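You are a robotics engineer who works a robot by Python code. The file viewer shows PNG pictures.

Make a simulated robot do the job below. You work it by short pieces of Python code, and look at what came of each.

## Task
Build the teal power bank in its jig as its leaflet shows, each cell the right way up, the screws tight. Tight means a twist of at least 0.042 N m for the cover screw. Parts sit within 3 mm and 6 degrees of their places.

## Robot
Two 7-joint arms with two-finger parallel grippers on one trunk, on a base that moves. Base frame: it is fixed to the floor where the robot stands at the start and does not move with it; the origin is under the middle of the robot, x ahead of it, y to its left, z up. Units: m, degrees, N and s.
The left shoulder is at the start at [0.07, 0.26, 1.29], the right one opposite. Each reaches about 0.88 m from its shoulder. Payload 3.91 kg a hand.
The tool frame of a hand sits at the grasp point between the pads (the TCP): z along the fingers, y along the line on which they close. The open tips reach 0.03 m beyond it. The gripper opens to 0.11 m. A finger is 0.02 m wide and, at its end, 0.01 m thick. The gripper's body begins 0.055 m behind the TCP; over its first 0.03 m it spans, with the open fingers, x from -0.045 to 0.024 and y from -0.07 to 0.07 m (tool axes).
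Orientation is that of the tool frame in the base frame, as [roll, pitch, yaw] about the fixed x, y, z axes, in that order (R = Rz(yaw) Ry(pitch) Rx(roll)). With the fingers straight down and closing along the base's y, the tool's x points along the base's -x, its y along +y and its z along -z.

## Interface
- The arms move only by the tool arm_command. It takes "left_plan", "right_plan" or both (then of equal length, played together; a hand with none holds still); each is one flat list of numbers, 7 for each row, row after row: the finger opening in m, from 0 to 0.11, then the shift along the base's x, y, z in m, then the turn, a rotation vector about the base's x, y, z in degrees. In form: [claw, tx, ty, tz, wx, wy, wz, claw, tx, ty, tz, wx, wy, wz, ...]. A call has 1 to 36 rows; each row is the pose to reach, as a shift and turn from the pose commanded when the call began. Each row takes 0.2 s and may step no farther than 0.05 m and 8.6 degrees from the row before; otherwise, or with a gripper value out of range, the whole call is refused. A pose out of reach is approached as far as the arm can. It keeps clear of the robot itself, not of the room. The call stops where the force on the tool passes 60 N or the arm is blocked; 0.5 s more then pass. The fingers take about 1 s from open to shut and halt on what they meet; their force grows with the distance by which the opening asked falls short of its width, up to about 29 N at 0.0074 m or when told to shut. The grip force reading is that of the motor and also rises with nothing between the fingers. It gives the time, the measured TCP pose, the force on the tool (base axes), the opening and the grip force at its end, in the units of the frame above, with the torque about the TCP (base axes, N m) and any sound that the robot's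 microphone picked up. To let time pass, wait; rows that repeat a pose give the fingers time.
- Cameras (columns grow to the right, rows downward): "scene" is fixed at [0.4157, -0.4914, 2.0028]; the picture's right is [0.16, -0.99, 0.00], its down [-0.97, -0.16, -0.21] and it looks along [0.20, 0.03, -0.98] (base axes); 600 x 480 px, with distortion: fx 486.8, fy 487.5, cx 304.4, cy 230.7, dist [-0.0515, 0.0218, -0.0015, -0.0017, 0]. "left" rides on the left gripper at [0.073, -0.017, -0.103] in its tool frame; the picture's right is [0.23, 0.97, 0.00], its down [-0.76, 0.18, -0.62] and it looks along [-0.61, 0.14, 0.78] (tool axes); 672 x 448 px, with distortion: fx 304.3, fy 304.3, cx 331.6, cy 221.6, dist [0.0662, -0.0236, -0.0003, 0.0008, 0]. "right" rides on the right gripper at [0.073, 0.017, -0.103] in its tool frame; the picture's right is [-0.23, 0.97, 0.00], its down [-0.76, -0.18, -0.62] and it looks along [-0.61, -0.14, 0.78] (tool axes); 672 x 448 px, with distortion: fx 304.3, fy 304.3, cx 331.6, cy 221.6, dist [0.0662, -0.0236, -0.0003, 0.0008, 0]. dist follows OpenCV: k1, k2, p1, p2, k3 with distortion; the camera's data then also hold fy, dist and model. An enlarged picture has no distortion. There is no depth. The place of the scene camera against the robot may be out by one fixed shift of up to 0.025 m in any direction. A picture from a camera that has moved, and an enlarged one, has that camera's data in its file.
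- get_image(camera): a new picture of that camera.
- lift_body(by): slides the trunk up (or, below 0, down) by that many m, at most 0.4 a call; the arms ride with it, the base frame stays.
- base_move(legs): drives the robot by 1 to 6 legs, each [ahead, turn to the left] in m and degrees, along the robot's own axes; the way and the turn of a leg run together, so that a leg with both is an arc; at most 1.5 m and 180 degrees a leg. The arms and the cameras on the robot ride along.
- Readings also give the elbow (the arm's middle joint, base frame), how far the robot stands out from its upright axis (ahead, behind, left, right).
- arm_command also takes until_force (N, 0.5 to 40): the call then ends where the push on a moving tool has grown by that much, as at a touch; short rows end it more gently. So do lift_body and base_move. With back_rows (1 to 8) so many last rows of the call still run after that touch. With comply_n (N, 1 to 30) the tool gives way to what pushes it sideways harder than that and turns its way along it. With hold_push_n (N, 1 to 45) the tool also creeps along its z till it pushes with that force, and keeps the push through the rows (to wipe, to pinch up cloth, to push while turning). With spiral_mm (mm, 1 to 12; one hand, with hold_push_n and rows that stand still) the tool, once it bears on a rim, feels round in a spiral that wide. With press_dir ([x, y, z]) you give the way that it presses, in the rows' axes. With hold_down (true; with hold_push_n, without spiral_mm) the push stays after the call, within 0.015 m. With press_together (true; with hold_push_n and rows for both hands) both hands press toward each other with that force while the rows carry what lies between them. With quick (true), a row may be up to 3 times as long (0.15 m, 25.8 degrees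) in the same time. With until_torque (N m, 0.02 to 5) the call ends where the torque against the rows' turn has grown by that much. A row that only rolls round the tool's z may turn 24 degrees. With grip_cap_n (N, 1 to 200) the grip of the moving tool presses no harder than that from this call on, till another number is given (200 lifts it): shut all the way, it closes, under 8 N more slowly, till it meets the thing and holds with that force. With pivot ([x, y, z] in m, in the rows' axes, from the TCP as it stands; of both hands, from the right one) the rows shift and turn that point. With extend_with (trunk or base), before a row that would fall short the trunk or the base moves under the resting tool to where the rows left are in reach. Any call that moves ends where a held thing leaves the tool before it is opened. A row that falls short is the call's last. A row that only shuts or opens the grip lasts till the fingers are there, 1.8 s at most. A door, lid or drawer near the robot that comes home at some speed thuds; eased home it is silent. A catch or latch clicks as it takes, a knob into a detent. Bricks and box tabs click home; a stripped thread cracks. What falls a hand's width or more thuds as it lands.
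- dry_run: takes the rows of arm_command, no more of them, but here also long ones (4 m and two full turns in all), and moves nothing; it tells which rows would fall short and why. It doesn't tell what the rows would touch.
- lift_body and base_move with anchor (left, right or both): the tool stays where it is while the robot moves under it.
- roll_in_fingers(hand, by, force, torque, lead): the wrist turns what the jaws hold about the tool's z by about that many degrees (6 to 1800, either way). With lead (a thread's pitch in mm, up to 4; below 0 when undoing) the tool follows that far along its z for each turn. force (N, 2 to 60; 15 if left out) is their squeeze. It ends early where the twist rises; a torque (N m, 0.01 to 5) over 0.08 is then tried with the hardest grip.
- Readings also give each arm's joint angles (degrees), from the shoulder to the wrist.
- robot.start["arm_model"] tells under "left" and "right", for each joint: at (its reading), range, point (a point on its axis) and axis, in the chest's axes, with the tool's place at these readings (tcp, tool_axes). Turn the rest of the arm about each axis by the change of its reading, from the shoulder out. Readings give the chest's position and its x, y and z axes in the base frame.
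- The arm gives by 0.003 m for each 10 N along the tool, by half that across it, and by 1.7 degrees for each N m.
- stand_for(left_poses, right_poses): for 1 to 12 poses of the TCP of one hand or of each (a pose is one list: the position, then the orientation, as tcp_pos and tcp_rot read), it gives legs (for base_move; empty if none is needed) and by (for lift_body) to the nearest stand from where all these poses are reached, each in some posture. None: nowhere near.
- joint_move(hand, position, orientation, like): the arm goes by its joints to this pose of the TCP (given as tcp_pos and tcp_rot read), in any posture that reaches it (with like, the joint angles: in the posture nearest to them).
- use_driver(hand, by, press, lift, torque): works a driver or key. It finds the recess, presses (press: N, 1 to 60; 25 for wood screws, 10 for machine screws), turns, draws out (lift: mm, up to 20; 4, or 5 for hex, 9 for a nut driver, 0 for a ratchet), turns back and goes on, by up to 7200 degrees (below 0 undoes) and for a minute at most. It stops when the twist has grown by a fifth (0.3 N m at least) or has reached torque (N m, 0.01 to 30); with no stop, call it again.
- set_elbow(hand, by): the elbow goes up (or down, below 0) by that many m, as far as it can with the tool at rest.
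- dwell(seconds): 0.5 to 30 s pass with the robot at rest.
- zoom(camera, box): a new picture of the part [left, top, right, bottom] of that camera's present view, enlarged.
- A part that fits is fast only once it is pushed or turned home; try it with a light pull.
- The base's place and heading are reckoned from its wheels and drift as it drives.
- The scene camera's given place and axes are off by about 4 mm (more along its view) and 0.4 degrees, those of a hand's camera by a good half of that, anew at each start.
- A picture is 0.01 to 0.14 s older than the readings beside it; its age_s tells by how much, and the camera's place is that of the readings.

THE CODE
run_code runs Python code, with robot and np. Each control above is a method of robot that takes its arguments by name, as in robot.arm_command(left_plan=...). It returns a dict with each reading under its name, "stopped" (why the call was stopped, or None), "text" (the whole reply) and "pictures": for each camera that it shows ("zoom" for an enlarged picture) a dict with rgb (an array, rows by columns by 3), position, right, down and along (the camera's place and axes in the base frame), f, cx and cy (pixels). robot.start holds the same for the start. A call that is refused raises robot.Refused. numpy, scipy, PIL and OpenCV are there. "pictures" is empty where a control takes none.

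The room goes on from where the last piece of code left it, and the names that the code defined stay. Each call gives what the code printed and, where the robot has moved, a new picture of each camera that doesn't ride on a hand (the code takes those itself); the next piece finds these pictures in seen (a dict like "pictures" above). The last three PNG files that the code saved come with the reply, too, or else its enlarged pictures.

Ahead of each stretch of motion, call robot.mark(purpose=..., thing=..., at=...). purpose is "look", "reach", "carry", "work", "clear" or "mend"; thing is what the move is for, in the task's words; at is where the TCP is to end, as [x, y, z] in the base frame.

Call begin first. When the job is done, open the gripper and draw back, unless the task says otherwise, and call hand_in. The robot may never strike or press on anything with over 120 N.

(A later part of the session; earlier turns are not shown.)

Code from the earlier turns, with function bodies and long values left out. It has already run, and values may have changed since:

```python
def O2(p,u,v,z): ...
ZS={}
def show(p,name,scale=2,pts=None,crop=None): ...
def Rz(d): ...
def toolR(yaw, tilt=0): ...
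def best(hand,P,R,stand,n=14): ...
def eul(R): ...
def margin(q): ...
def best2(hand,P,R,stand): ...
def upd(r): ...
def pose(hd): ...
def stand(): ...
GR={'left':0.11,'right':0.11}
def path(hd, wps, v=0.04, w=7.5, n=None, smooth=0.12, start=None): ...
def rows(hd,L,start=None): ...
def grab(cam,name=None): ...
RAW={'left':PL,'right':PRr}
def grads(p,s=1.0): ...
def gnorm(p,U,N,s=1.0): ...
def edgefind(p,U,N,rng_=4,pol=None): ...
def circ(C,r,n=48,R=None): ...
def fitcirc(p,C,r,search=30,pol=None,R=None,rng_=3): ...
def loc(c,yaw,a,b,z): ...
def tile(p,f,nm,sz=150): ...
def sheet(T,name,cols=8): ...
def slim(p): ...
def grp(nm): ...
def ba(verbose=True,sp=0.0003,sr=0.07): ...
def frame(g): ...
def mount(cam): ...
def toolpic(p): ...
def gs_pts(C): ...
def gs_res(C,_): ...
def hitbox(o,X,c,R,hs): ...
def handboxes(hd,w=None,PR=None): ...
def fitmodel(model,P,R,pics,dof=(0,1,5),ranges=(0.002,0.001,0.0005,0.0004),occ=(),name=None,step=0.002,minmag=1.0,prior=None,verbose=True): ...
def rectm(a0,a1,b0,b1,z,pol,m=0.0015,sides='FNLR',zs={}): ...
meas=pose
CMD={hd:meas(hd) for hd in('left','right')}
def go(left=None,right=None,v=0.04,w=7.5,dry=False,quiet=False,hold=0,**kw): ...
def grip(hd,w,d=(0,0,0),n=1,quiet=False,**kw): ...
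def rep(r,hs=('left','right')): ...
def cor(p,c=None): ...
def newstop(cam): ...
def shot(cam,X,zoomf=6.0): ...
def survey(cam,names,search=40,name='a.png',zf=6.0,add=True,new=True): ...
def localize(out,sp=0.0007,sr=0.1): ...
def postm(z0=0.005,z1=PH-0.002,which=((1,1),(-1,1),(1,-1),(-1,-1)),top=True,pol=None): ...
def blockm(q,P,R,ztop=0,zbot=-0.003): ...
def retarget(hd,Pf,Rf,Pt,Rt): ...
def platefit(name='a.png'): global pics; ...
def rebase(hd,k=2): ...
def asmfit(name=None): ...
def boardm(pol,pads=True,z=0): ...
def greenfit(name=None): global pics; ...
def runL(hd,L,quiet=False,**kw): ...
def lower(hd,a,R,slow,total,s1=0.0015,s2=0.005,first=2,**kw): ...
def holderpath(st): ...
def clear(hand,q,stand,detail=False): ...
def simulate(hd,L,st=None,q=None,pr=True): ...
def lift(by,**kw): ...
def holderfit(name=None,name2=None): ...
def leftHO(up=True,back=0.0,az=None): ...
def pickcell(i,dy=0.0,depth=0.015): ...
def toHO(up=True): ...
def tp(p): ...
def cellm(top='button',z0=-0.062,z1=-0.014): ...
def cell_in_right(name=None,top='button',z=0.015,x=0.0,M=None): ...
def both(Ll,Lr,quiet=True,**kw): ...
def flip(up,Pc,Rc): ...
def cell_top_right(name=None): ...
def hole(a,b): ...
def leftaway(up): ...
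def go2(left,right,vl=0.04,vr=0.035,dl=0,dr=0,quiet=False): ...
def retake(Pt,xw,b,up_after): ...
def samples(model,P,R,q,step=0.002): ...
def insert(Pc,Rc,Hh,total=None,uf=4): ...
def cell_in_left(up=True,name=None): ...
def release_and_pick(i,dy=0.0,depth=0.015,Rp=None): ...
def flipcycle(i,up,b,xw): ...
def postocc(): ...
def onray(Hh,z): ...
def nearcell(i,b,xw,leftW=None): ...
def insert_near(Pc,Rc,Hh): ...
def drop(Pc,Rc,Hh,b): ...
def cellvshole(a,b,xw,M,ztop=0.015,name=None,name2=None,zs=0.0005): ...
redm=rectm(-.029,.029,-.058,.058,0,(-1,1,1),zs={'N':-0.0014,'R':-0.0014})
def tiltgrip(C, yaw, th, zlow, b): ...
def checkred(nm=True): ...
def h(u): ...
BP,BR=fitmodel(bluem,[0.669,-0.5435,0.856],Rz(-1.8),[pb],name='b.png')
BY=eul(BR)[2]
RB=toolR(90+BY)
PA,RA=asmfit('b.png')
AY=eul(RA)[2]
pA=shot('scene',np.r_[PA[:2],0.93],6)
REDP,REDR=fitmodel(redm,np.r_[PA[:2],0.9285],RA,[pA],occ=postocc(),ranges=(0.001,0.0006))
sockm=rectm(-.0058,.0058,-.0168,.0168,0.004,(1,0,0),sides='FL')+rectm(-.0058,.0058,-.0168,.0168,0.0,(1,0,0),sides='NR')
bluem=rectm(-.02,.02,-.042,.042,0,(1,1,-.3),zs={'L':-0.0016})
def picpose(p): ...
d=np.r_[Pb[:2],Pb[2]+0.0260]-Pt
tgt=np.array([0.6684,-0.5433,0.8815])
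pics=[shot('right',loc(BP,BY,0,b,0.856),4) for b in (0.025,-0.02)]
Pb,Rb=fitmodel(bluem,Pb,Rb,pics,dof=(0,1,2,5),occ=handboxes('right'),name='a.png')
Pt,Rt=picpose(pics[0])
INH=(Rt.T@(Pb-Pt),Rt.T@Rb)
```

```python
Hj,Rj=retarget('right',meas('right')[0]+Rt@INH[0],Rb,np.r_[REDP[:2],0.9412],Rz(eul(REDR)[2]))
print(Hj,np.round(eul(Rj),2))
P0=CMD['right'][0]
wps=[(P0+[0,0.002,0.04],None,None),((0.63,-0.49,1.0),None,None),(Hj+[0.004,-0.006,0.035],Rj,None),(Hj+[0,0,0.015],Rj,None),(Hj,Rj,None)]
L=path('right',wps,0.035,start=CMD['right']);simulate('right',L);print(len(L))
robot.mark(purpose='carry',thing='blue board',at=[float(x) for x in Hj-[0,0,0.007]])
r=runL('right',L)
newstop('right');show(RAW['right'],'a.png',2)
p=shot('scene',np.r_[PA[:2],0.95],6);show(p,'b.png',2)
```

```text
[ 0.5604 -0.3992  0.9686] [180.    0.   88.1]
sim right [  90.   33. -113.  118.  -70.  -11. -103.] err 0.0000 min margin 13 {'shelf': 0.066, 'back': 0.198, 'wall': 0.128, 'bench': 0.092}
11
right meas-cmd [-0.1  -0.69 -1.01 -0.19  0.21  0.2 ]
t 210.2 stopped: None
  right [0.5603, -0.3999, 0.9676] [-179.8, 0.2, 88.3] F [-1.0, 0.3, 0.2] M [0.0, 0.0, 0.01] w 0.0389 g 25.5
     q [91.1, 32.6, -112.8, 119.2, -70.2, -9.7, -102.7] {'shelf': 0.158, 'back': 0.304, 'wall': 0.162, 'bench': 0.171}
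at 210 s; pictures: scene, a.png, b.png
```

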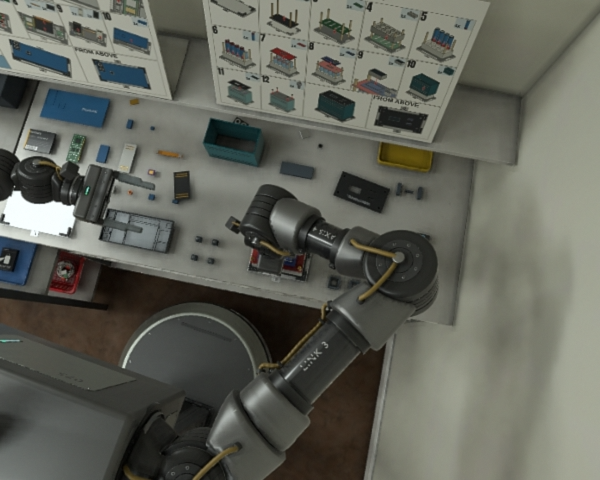

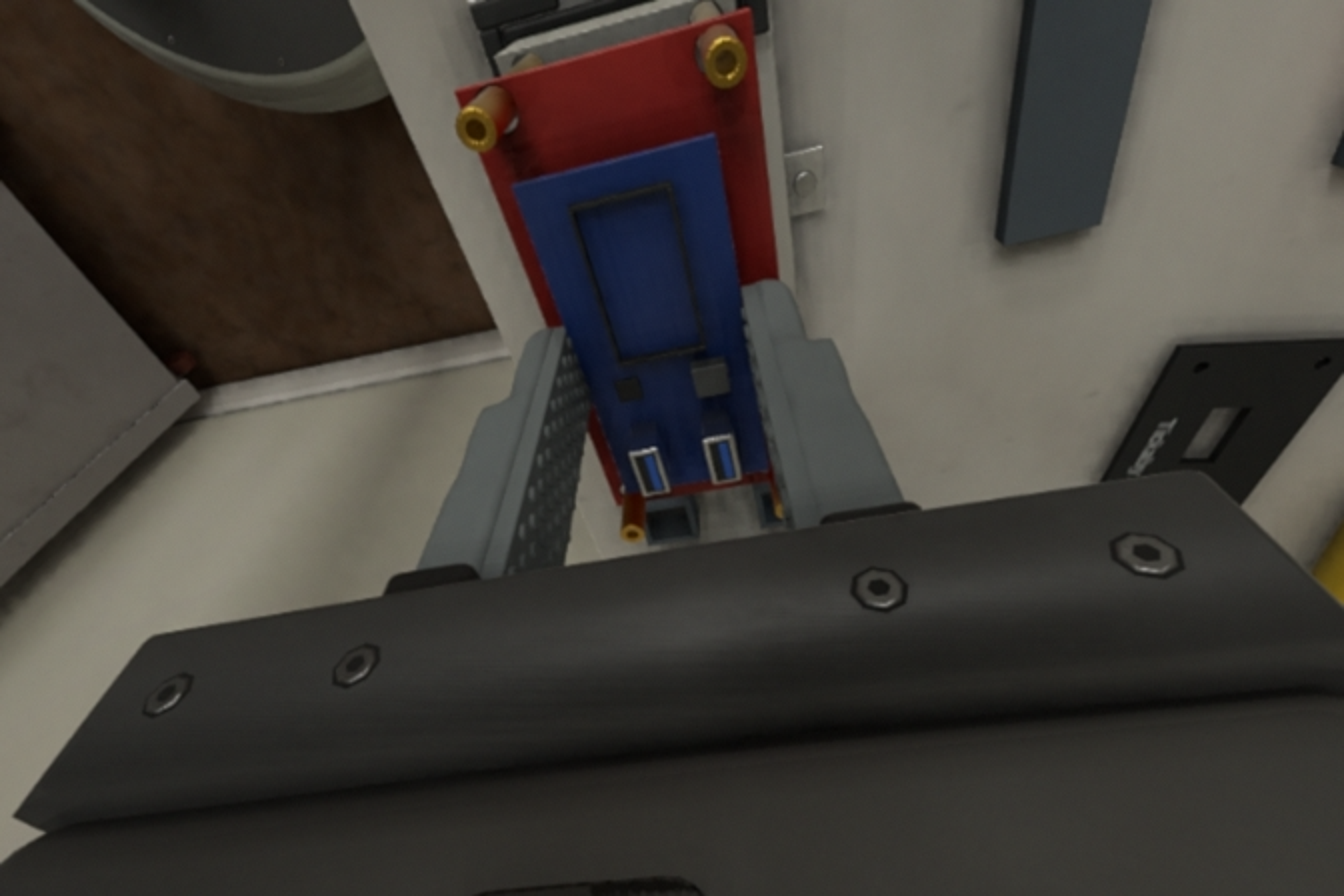

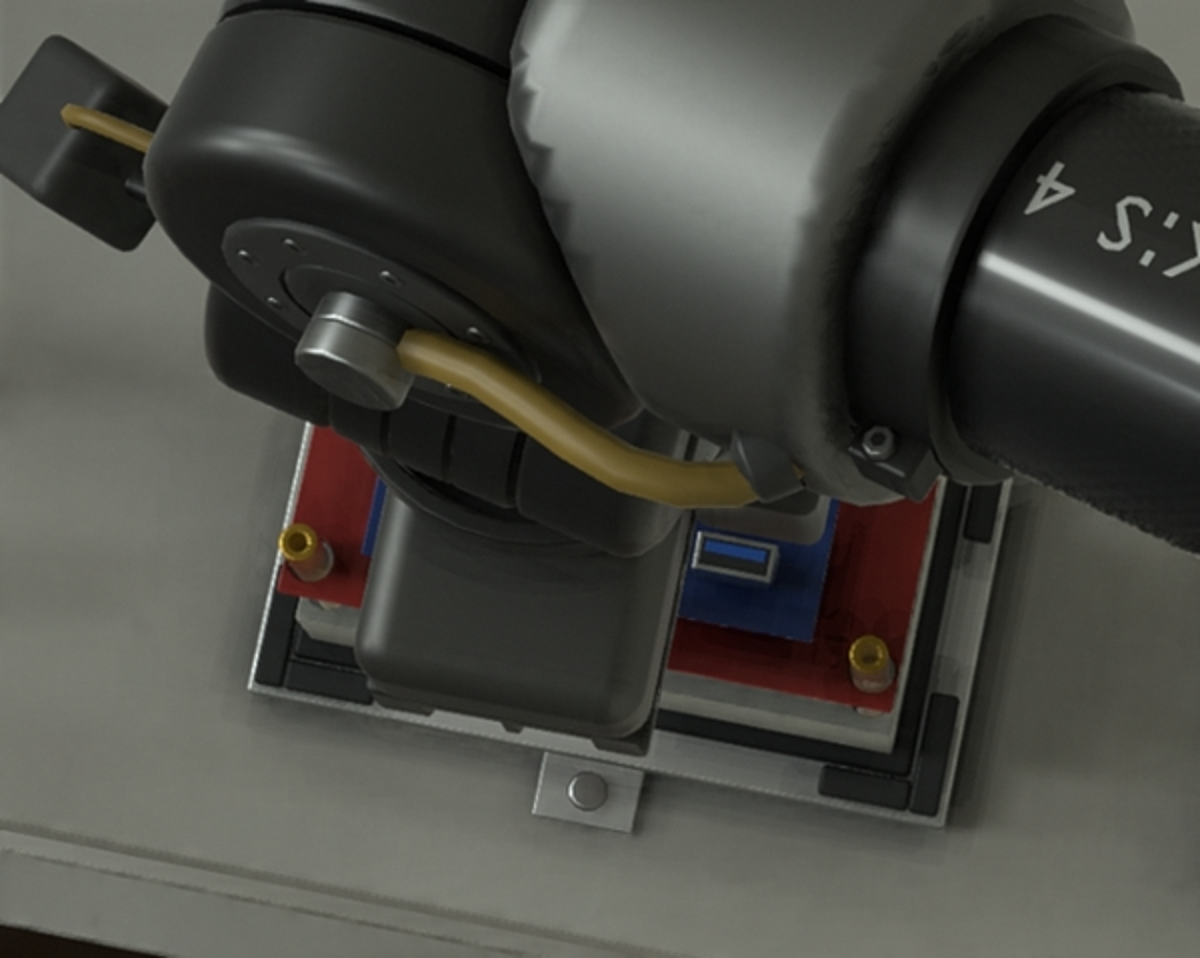

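```python
redH=rectm(-.029,.029,-.058,.058,0,(-1,1,1),zs={'L':-0.0014})
blueH=rectm(-.02,.02,-.042,.042,0,(1,0,-1),zs={'L':-0.0014})
def bluecheck():
    pics=[shot('right',loc(PA,AY,0,b,0.935),3.5) for b in (0.04,-0.03)]
    Pt,Rt=picpose(pics[0]);Pk,Rk=Pt+Rt@INH[0],Rt@INH[1];hb=handboxes('right',PR=(Pt,Rt))
    usb=[(Pk+Rk@[a,-0.027,0.006],Rk,np.array([0.0045,0.0085,0.007])) for a in(0.009,-0.009)]
    Pb,Rb=fitmodel(blueH,Pk,Rk,pics,dof=(0,1,2,5),occ=hb+usb,name='a.png',ranges=(0.001,0.0005,0.0004))
    bb=[(Pb-[0,0,0.0008],Rb,np.array([0.0205,0.0425,0.001]))]
    Pr,Rr=fitmodel(redH,REDP,REDR,pics,dof=(0,1,2,5),occ=hb+usb+bb+postocc(),name='b.png')
    print('kin',Pk,'hand cam: blue-red mm',((Pb-Pr)*1e3).round(2),'yaw',round(eul(Rb)[2]-eul(Rr)[2],2))
    return Pb,Rb,Pr,Rr
Pb,Rb,Pr,Rr=bluecheck()
sm=[('seg',(-0.02,-0.041,-0.0014),(-0.02,-0.020,-0.0014),(-1,0,0),(1,0,-1)),('seg',(-0.019,-0.042,-0.0007),(0.003,-0.042,-0.0007),(0,-1,0),(1,0,-1)),('seg',(-0.019,0.042,0),(-0.008,0.042,0),(0,1,0),(1,0,-1))]
Ps,Rs=fitmodel(sm,REDP+(Pb-Pr),Rb,[p],dof=(0,1),ranges=(0.0015,0.0008,0.0006),step=0.001,name='c.png');print('scene',((Ps-REDP)*1e3).round(2))
```

```text
fit [ 0.5592 -0.4008  0.9418] rpy [ 0.04 -0.08 -1.95] n 63 med 0.012 mm sd [0.07 0.09 0.21 0.11] 
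   per edge {0: 0.01, 1: 0.0, 2: -0.0, 3: -0.01}
fit [ 0.5601 -0.4012  0.9286] rpy [ 0.    0.   -2.03] n 71 med 0.021 mm sd [0.06 0.07 0.17 0.08] 
   per edge {0: -0.02, 1: -0.02, 2: 0.01, 3: 0.06}
kin [ 0.5592 -0.4016  0.9412] hand cam: blue-red mm [-0.81  0.49 13.19] yaw 0.08
fit [ 0.5595 -0.3999  0.9417] rpy [ 0.04 -0.08 -1.95] n 52 med 0.040 mm sd [0.07 0.06] 
   per edge {0: 0.01, 1: -0.01, 2: -0.03}
scene [-0.72  0.48 13.19]
at 210 s; pictures: a.png, b.png, c.png
```

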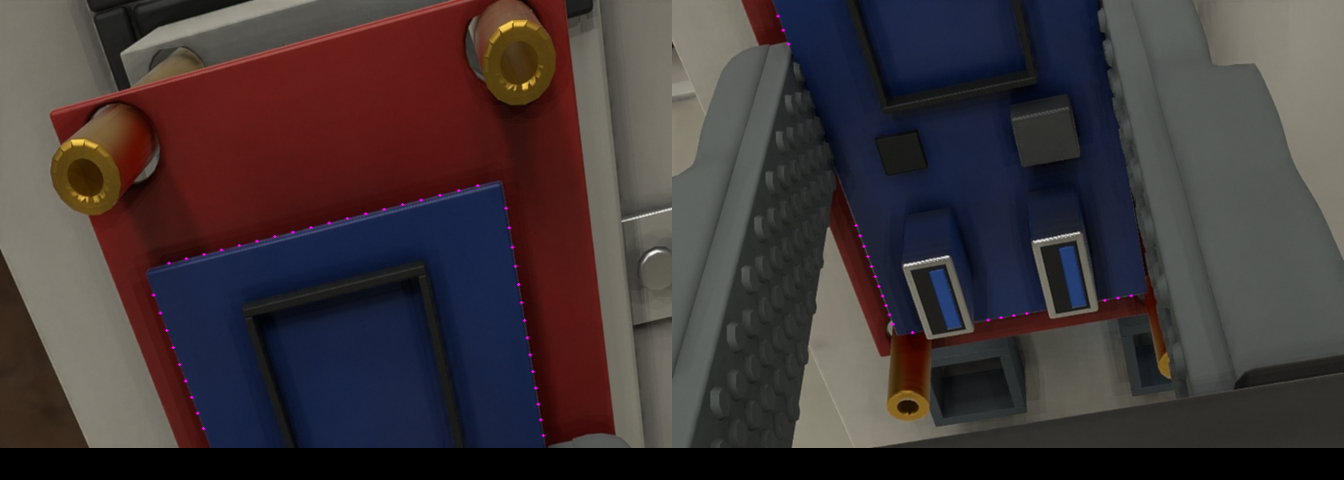

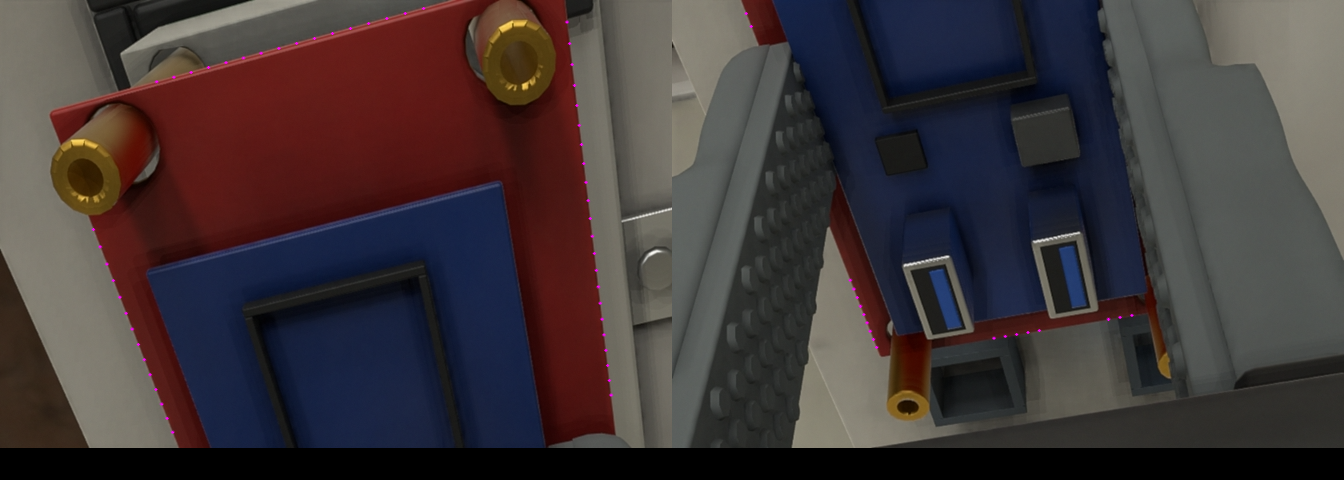

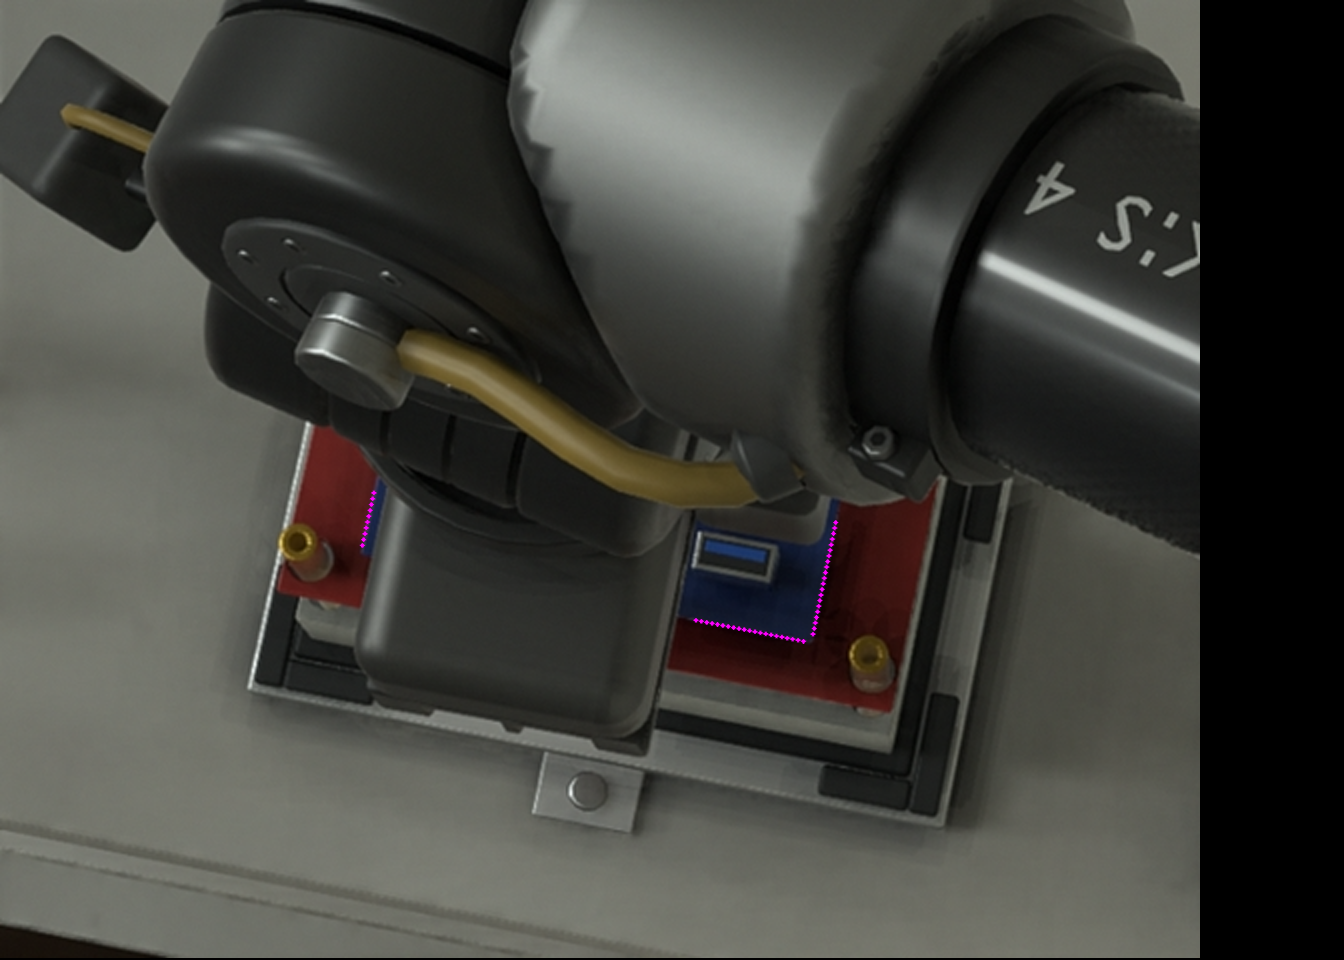

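```python
Pt,Rt=picpose(RAW['right']);INH=(Rt.T@(Pb-Pt),Rt.T@Rb)
r=go(right=[(CMD['right'][0]+[0.00075,-0.00048,-0.0024],None,None)],v=0.003)
newstop('right');Pb,Rb,Pr,Rr=bluecheck()
```

```text
right meas-cmd [-0.75  0.89 -1.01 -0.2   0.11  0.2 ]
t 210.9 stopped: None
  right [0.5604, -0.3988, 0.9652] [-179.9, 0.2, 88.3] F [-0.4, 0.0, -1.2] M [0.0, -0.04, 0.02] w 0.0389 g 26.1
     q [90.8, 32.4, -112.8, 118.8, -70.0, -9.9, -102.9] {'shelf': 0.157, 'back': 0.303, 'wall': 0.164, 'bench': 0.169}
fit [ 0.5597 -0.3982  0.9392] rpy [ 0.09 -0.05 -1.93] n 64 med 0.015 mm sd [0.07 0.09 0.21 0.11] 
   per edge {0: 0.0, 1: -0.0, 2: 0.0, 3: 0.0}
fit [ 0.5597 -0.3998  0.9276] rpy [ 0.    0.   -2.06] n 64 med 0.006 mm sd [0.07 0.07 0.24 0.09] 
   per edge {0: 0.0, 1: -0.0, 2: 0.0}
kin [ 0.5597 -0.3982  0.9392] hand cam: blue-red mm [ 0.06  1.56 11.59] yaw 0.14
at 211 s; pictures: scene, a.png, b.png
```

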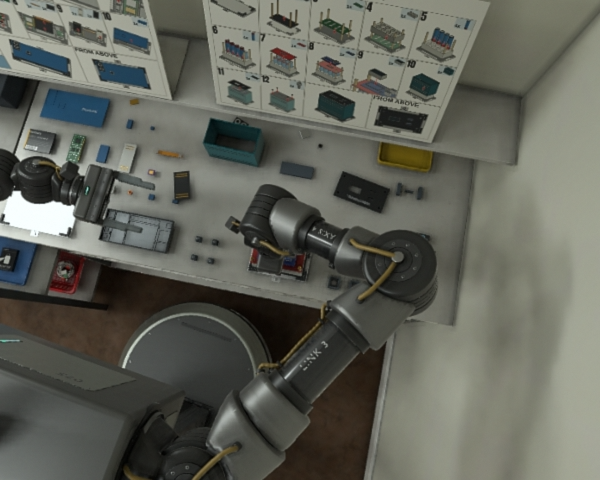

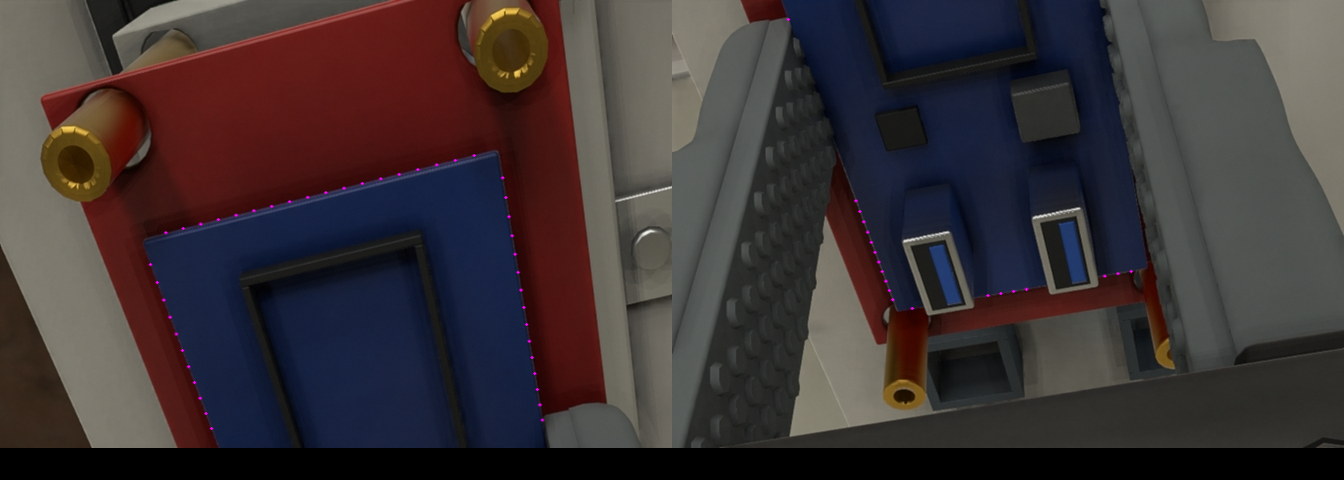

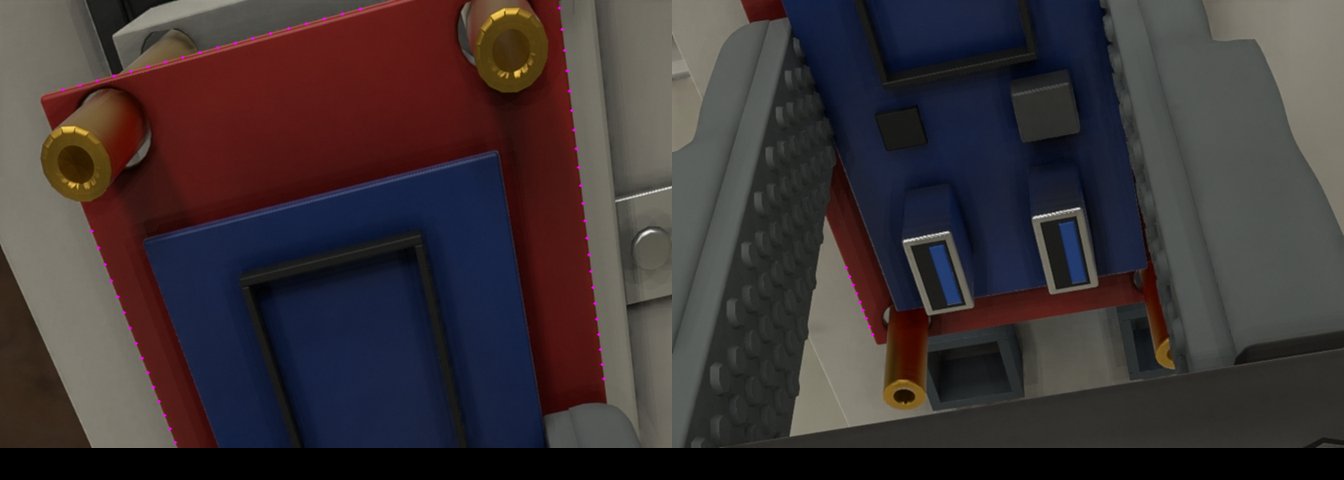

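```python
r=go(right=[(CMD['right'][0]+[0,-0.0013,-0.0011],None,None)],v=0.003)
newstop('right');Pb,Rb,Pr,Rr=bluecheck()
```

```text
right meas-cmd [ 1.85 -0.11 -1.51 -0.2   0.11  0.2 ]
t 211.6 stopped: None
  right [0.563, -0.4011, 0.9636] [-179.9, 0.2, 88.3] F [-0.2, 0.0, -0.7] M [0.0, 0.06, -0.01] w 0.0389 g 25.4
     q [90.6, 32.7, -112.9, 118.5, -69.9, -10.0, -103.5] {'shelf': 0.156, 'back': 0.302, 'wall': 0.162, 'bench': 0.167}
fit [ 0.5611 -0.4007  0.9383] rpy [ 0.12 -0.02 -1.96] n 64 med 0.017 mm sd [0.07 0.09 0.21 0.11] 
   per edge {0: -0.0, 1: -0.0, 2: 0.0, 3: -0.0}
fit [ 0.5604 -0.4004  0.9287] rpy [ 0.    0.   -2.11] n 62 med 0.007 mm sd [0.07 0.07 0.23 0.09] 
   per edge {0: 0.0, 1: 0.0, 2: 0.0}
kin [ 0.5611 -0.4007  0.9383] hand cam: blue-red mm [ 0.66 -0.27  9.6 ] yaw 0.15
at 212 s; pictures: scene, a.png, b.png
```

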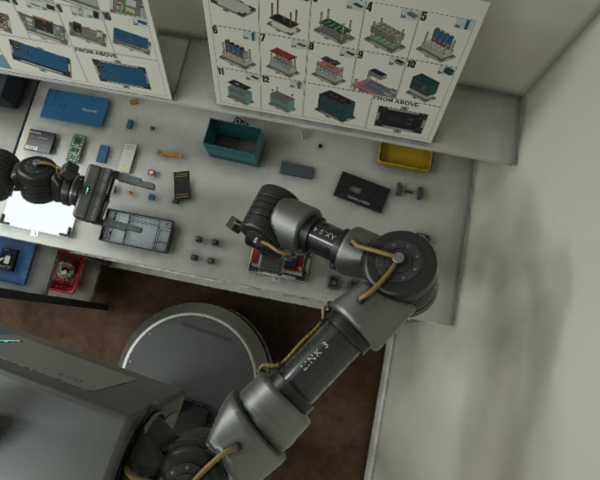

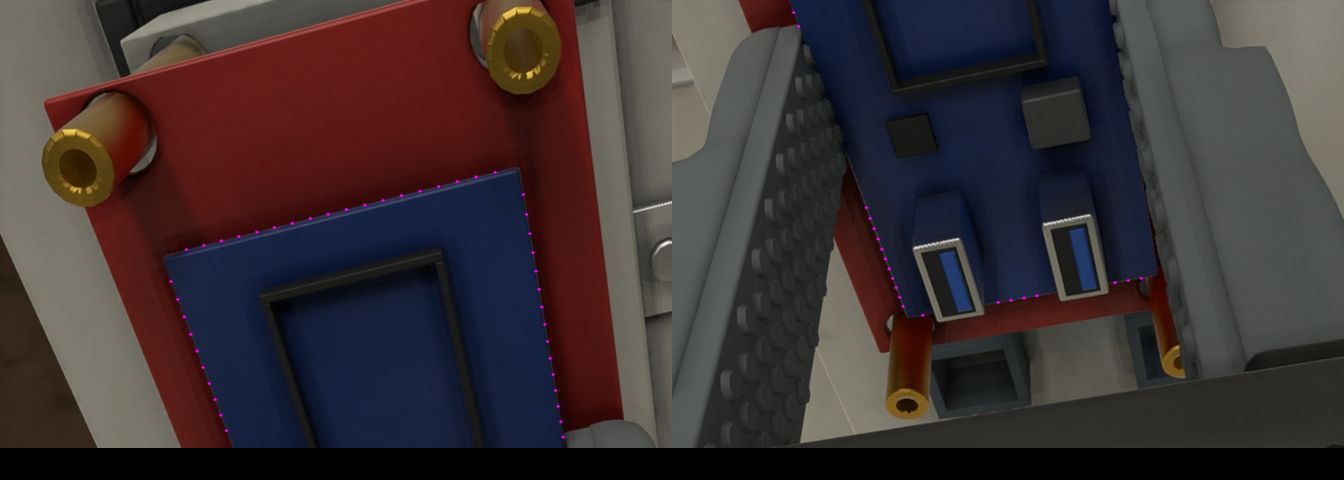

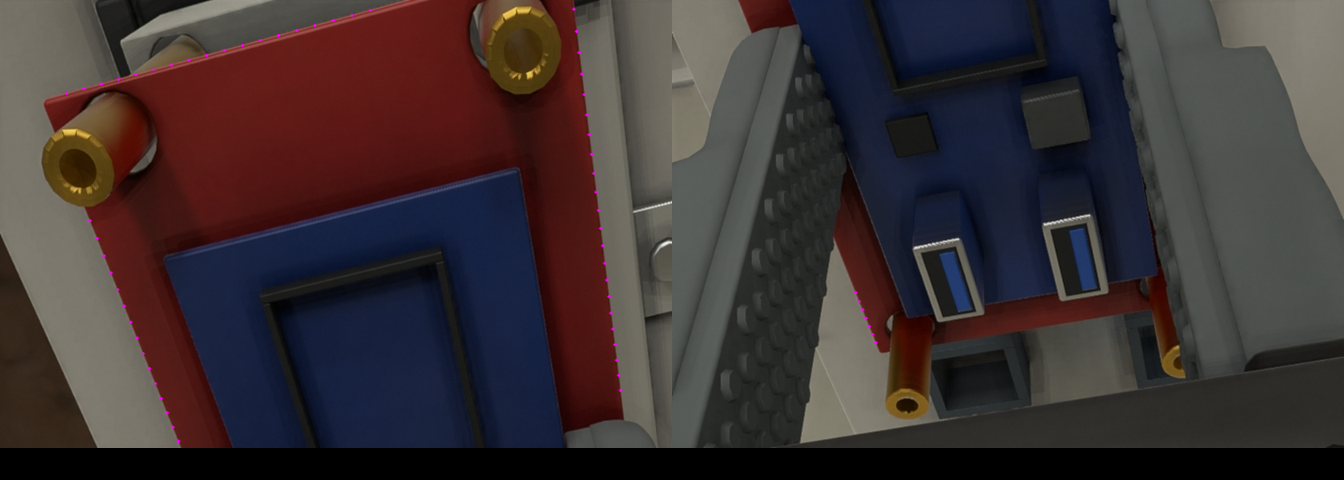

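```python
a=CMD['right'][0]+[-0.0005,0.0001,-0.0003]
robot.mark(purpose='work',thing='blue board',at=[float(x) for x in a-[0,0,0.004]])
r=lower('right',a,CMD['right'][1],0.006,0.006,s1=0.001,first=1,until_force=5)
print([l for l in r['text'].split('\n') if 'sound' in l.lower() or 'click' in l.lower()])
newstop('right');Pb,Rb,Pr,Rr=bluecheck()
```

```text
t 213.8 stopped: stopped in row 7 (right hand): the force on the tool changed by as much as was asked; the commanded pose now lies on the row's line, as far along as the tool got
  right [0.561, -0.4007, 0.9608] [-179.9, 0.2, 88.3] F [-0.7, -0.5, 0.9] M [0.01, -0.03, 0.0] w 0.0389 g 26.0
     q [90.2, 32.5, -113.0, 118.2, -69.7, -10.4, -103.6] {'shelf': 0.156, 'back': 0.302, 'wall': 0.163, 'bench': 0.164}
  > heard: snap
[]
fit [ 0.561  -0.4003  0.9341] rpy [ 0.01 -0.14 -1.99] n 64 med 0.016 mm sd [0.07 0.09 0.21 0.11] 
   per edge {0: -0.0, 1: -0.0, 2: 0.0, 3: -0.01}
fit [ 0.561  -0.4003  0.928 ] rpy [ 0.    0.   -1.99] n 59 med 0.004 mm sd [0.07 0.07 0.23 0.1 ] 
   per edge {0: -0.0, 1: 0.0, 2: 0.0}
kin [ 0.561  -0.4003  0.9341] hand cam: blue-red mm [0.01 0.02 6.15] yaw -0.0
at 214 s; pictures: scene, a.png, b.png
```

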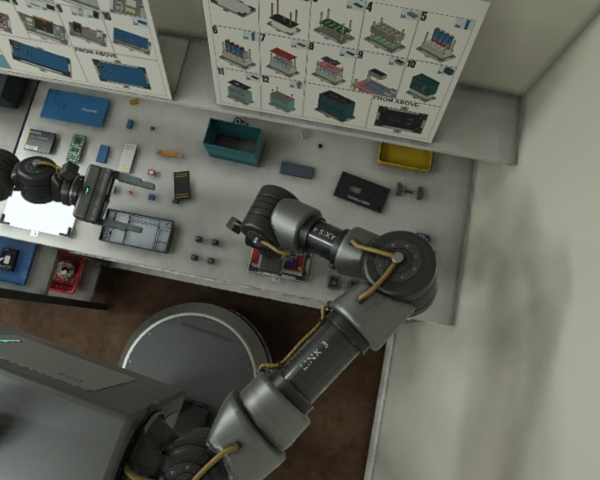

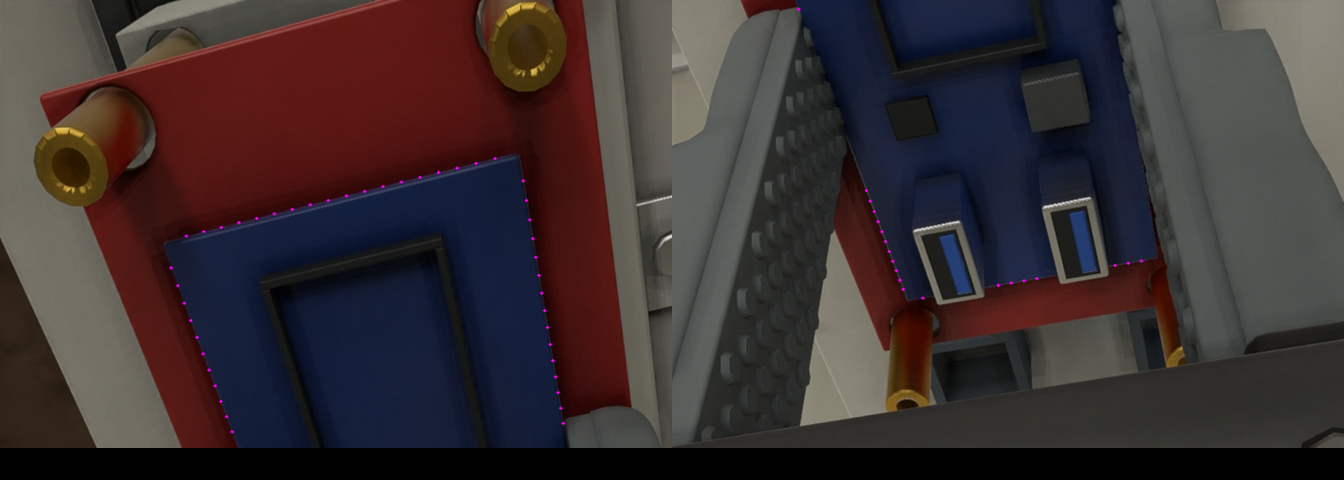

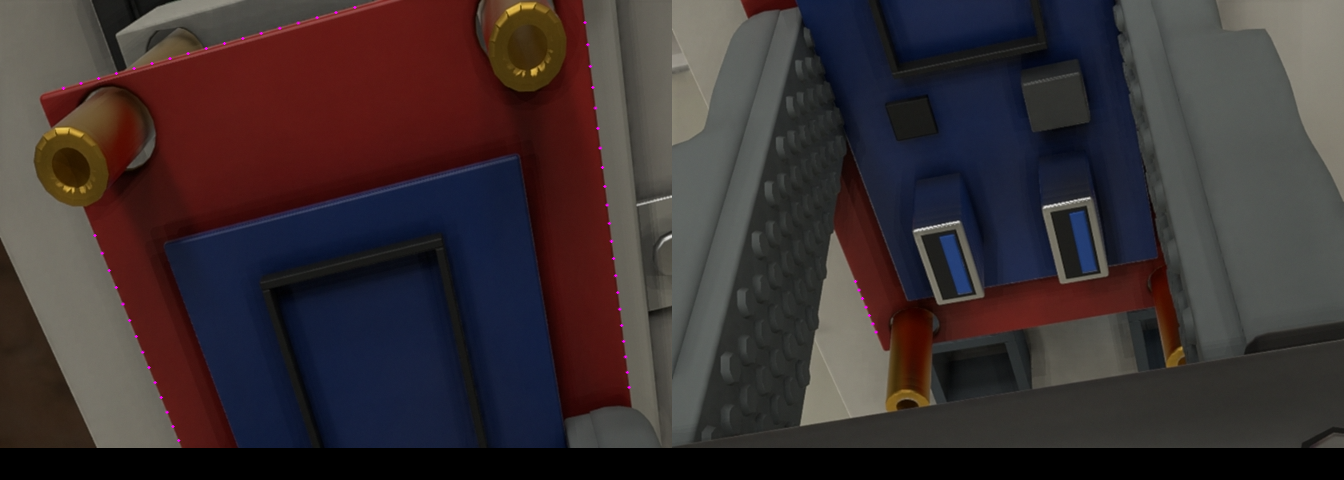

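```python
BLP,BLR=Pb.copy(),Rb.copy()
pf=shot('right',Pb+Rb@[0,0.018,0],5);show(pf,'a.png',2)
show(ZS['disp'],'b.png',2)
qd=cor(ZS['disp']);C=np.array([O2(qd,u,v,0.862) for u,v in [(554,327),(718,365),(702,449),(537,409)]]);print(C,C.mean(0))
DP=C.mean(0);DY=-4.5
P0=CMD['right'][0];RD=toolR(90+DY);pre=np.r_[DP[:2],0.883+0.022]
wps=[(P0+[0,-0.002,0.035],None,0.048),((0.63,-0.60,0.99),None,0.036),(pre+[0,0,0.03],RD,0.032),(pre,RD,0.032)]
GR0=GR['right'];GR['right']=0.048;L=path('right',wps,0.045,start=CMD['right']);GR['right']=GR0;qq=simulate('right',L);print(len(L))
simulate('right',[(pre-[0,0,0.022],RD,0)],q=qq)
```

```text
[[ 0.6753 -0.7101  0.862 ]
 [ 0.6728 -0.7433  0.862 ]
 [ 0.6553 -0.7419  0.862 ]
 [ 0.6581 -0.7086  0.862 ]] [ 0.6654 -0.726   0.862 ]
sim right [  84.   41. -124.   49.  -57.   20. -169.] err 0.0000 min margin 3 {'shelf': 0.063, 'back': 0.196, 'wall': 0.065, 'bench': 0.108}
12
sim right [  81.   39. -124.   45.  -55.   21. -170.] err 0.0000 min margin 2 {'shelf': 0.068, 'back': 0.196, 'wall': 0.065, 'bench': 0.086}
at 214 s; pictures: a.png, b.png
```

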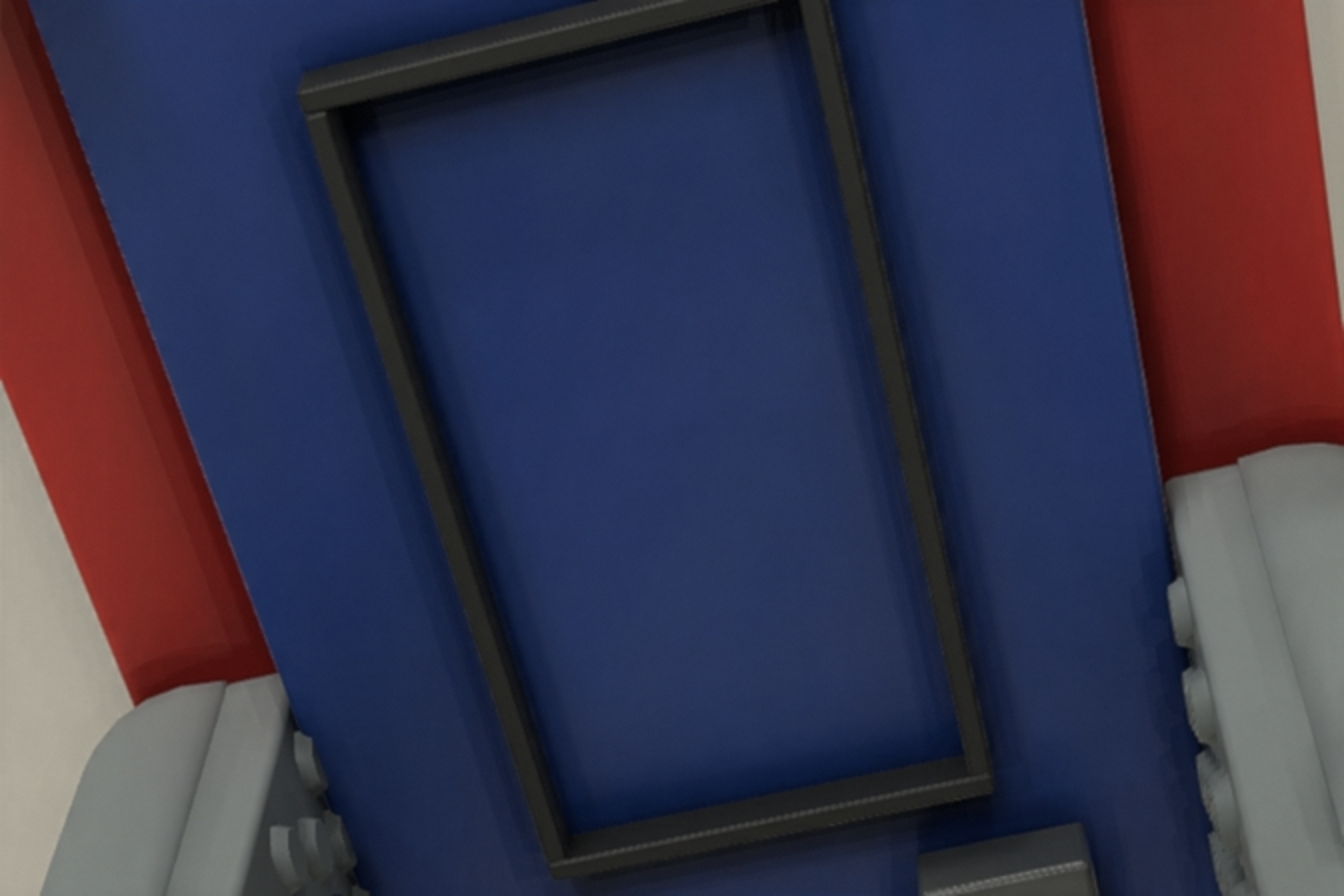

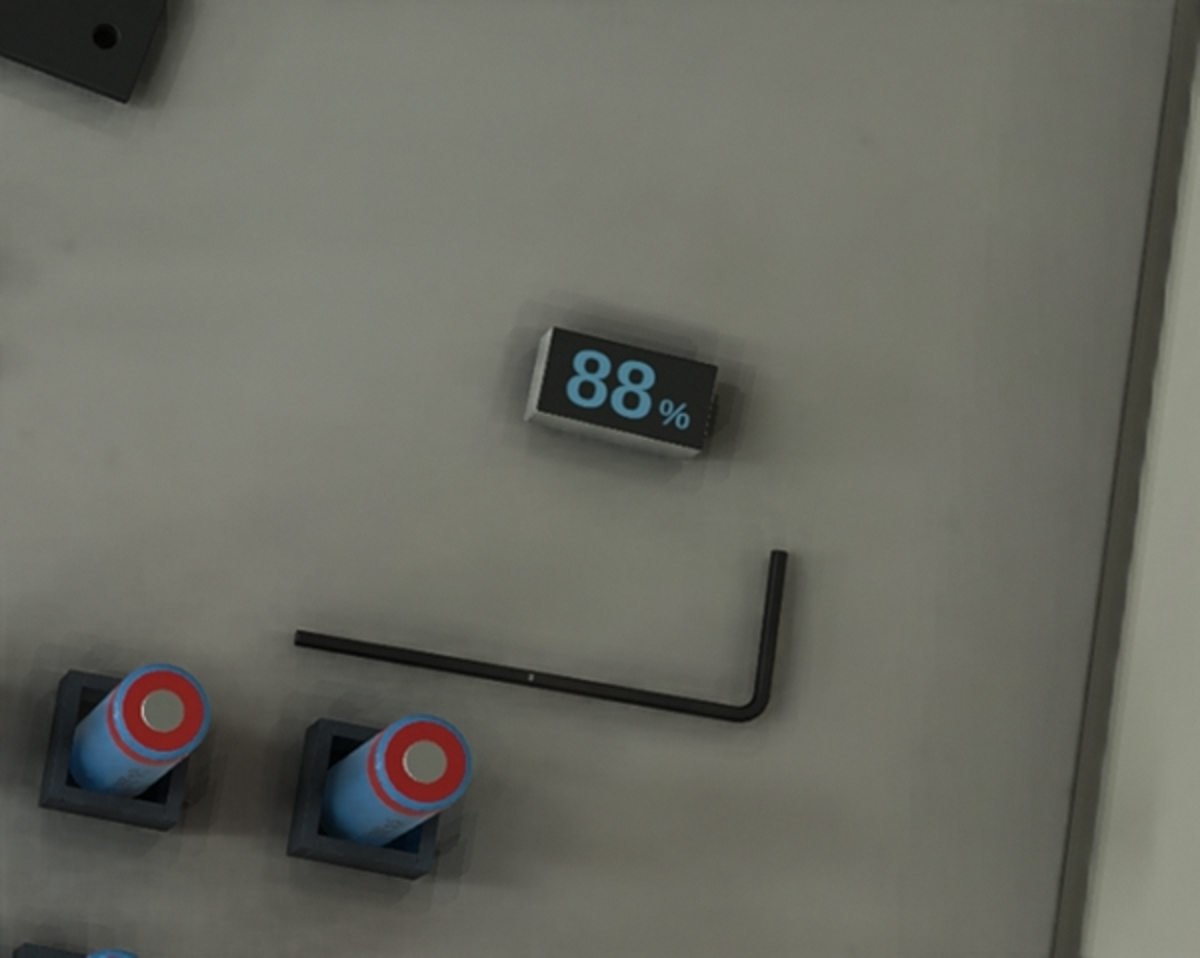

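```python
qf=cor(pf)
for hh in (0.002,0.003):
    print(hh,[((Rb.T@(O2(qf,u,v,Pb[2]+hh)-Pb))[:2]*1e3).round(1) for u,v in[(299,92),(992,792),(553,877),(327,112),(806,4),(968,776),(566,857)]])
print('foot',[((Rb.T@(O2(qf,u,v,Pb[2])-Pb))[:2]*1e3).round(1) for u,v in[(304,74),(960,755),(580,833)]])
for zt in (0.859,0.861,0.863):
    a1=O2(qd,537,409,zt);a0=O2(qd,525,418,0.8496);print(zt,(a1-a0).round(4))
for th in (-12,0,12,20):
    R_=toolR(90+DY,th);wps=[(P0+[0,-0.002,0.035],None,0.048),((0.63,-0.60,0.99),None,0.036),(pre+[0,0,0.03],R_,0.032),(pre,R_,0.032),(pre-[0,0,0.022],R_,0.032)]
    L=path('right',wps,0.045,start=CMD['right']);print(th);simulate('right',L)
    if th==0: print(robot.dry_run(right_plan=rows('right',L,CMD['right']))['text'])
```

```text
0.002 [array([-10.3,  36.2]), array([10.3, -0.6]), array([-10.4,  -0.5]), array([-9.5, 35.2]), array([ 9.7, 35. ]), array([9.4, 0.4]), array([-9.5,  0.4])]
0.003 [array([-10.1,  36.5]), array([10.3, -0.1]), array([-10.1,   0.1]), array([-9.3, 35.5]), array([ 9.7, 35.2]), array([9.4, 1. ]), array([-9.3,  1. ])]
foot [array([-10.4,  36.3]), array([9.1, 0.4]), array([-8.9,  0.4])]
0.859 [ 0.0001 -0.0004  0.0094]
0.861 [-0.0004 -0.      0.0114]
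0.863 [-0.0008  0.0004  0.0134]
-12
sim right [  83.   38. -125.   53.  -57.    6. -163.] err 0.0000 min margin 9 {'shelf': 0.063, 'back': 0.195, 'wall': 0.088, 'bench': 0.084}
0
sim right [  81.   39. -124.   45.  -55.   21. -170.] err 0.0000 min margin 2 {'shelf': 0.065, 'back': 0.196, 'wall': 0.065, 'bench': 0.086}
every row is in reach
12
sim right [  79.   36. -131.   33.  -49.   44. -172.] err 0.0000 min margin 0 {'shelf': 0.066, 'back': 0.197, 'wall': 0.033, 'bench': 0.084}
20
sim right [  75.   34. -139.   22.  -40.   62. -167.] err 0.0000 min margin 0 {'shelf': 0.068, 'back': 0.197, 'wall': 0.006, 'bench': 0.081}
at 214 s; pictures: scene
```

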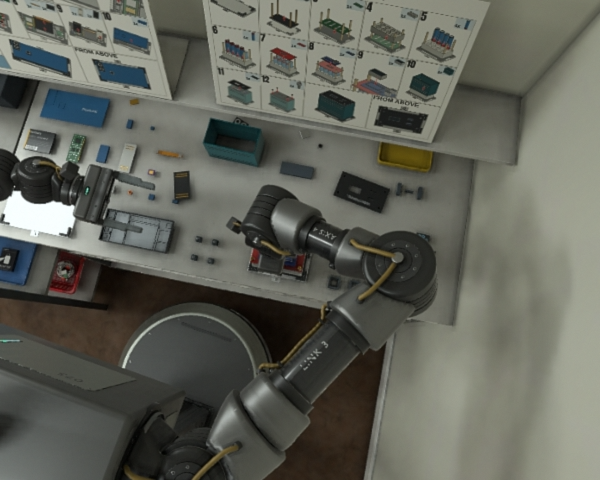

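```python
TD=-6;RD=toolR(90+DY,TD);DP=np.array([0.665,-0.726,0.860])
GD=np.r_[DP[:2],0.8496+0.0045]-RD@[0,0,0.03];pre=GD+[0,0,0.02]
wps=[(P0+[0,-0.002,0.035],None,0.048),((0.63,-0.60,0.99),None,0.036),(pre+[0,0,0.03],RD,0.032),(pre,RD,0.032)]
robot.mark(purpose='clear',thing='blue board',at=[float(x) for x in P0+[0,0,0.035]])
grip('right',0.048)
L=path('right',wps,0.045,start=CMD['right']);simulate('right',L)
robot.mark(purpose='reach',thing='display',at=[float(x) for x in GD])
r=runL('right',L)
newstop('right');show(RAW['right'],'a.png',2)
pd=shot('right',DP,5);show(pd,'b.png',2)
PA,RA=asmfit('c.png');AY=eul(RA)[2]
```

```text
t 214.7 stopped: None
  right [0.5604, -0.3998, 0.9609] [-179.9, 0.2, 88.3] F [0.2, 0.5, 0.1] M [0.01, -0.02, 0.03] w 0.0479 g 0.1
     q [90.1, 32.6, -113.0, 118.3, -69.7, -10.5, -103.5] {'shelf': 0.156, 'back': 0.302, 'wall': 0.163, 'bench': 0.163}
sim right [  85.   41. -124.   54.  -58.   12. -165.] err 0.0000 min margin 7 {'shelf': 0.063, 'back': 0.196, 'wall': 0.082, 'bench': 0.106}
right meas-cmd [-0.15  0.77 -1.44  0.21  0.18  0.08]
t 217.6 stopped: None
  right [0.6651, -0.7221, 0.9025] [-179.8, 5.8, 85.6] F [-0.4, -0.2, 0.5] M [0.03, 0.01, -0.03] w 0.032 g 0.1
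     q [85.6, 41.2, -123.5, 55.6, -58.7, 11.0, -164.8] {'shelf': 0.063, 'back': 0.196, 'wall': 0.084, 'bench': 0.106}
fit [ 0.5604 -0.3999  0.856 ] rpy [ 0.  0. -2.] n 153 med 0.050 mm sd [0.04 0.04 0.04] 
   per edge {0: -0.14, 1: -0.01, 2: -0.04, 3: 0.02, 4: 0.06, 5: -0.07, 6: 0.0, 7: -0.06}
at 218 s; pictures: scene, a.png, b.png, c.png
```

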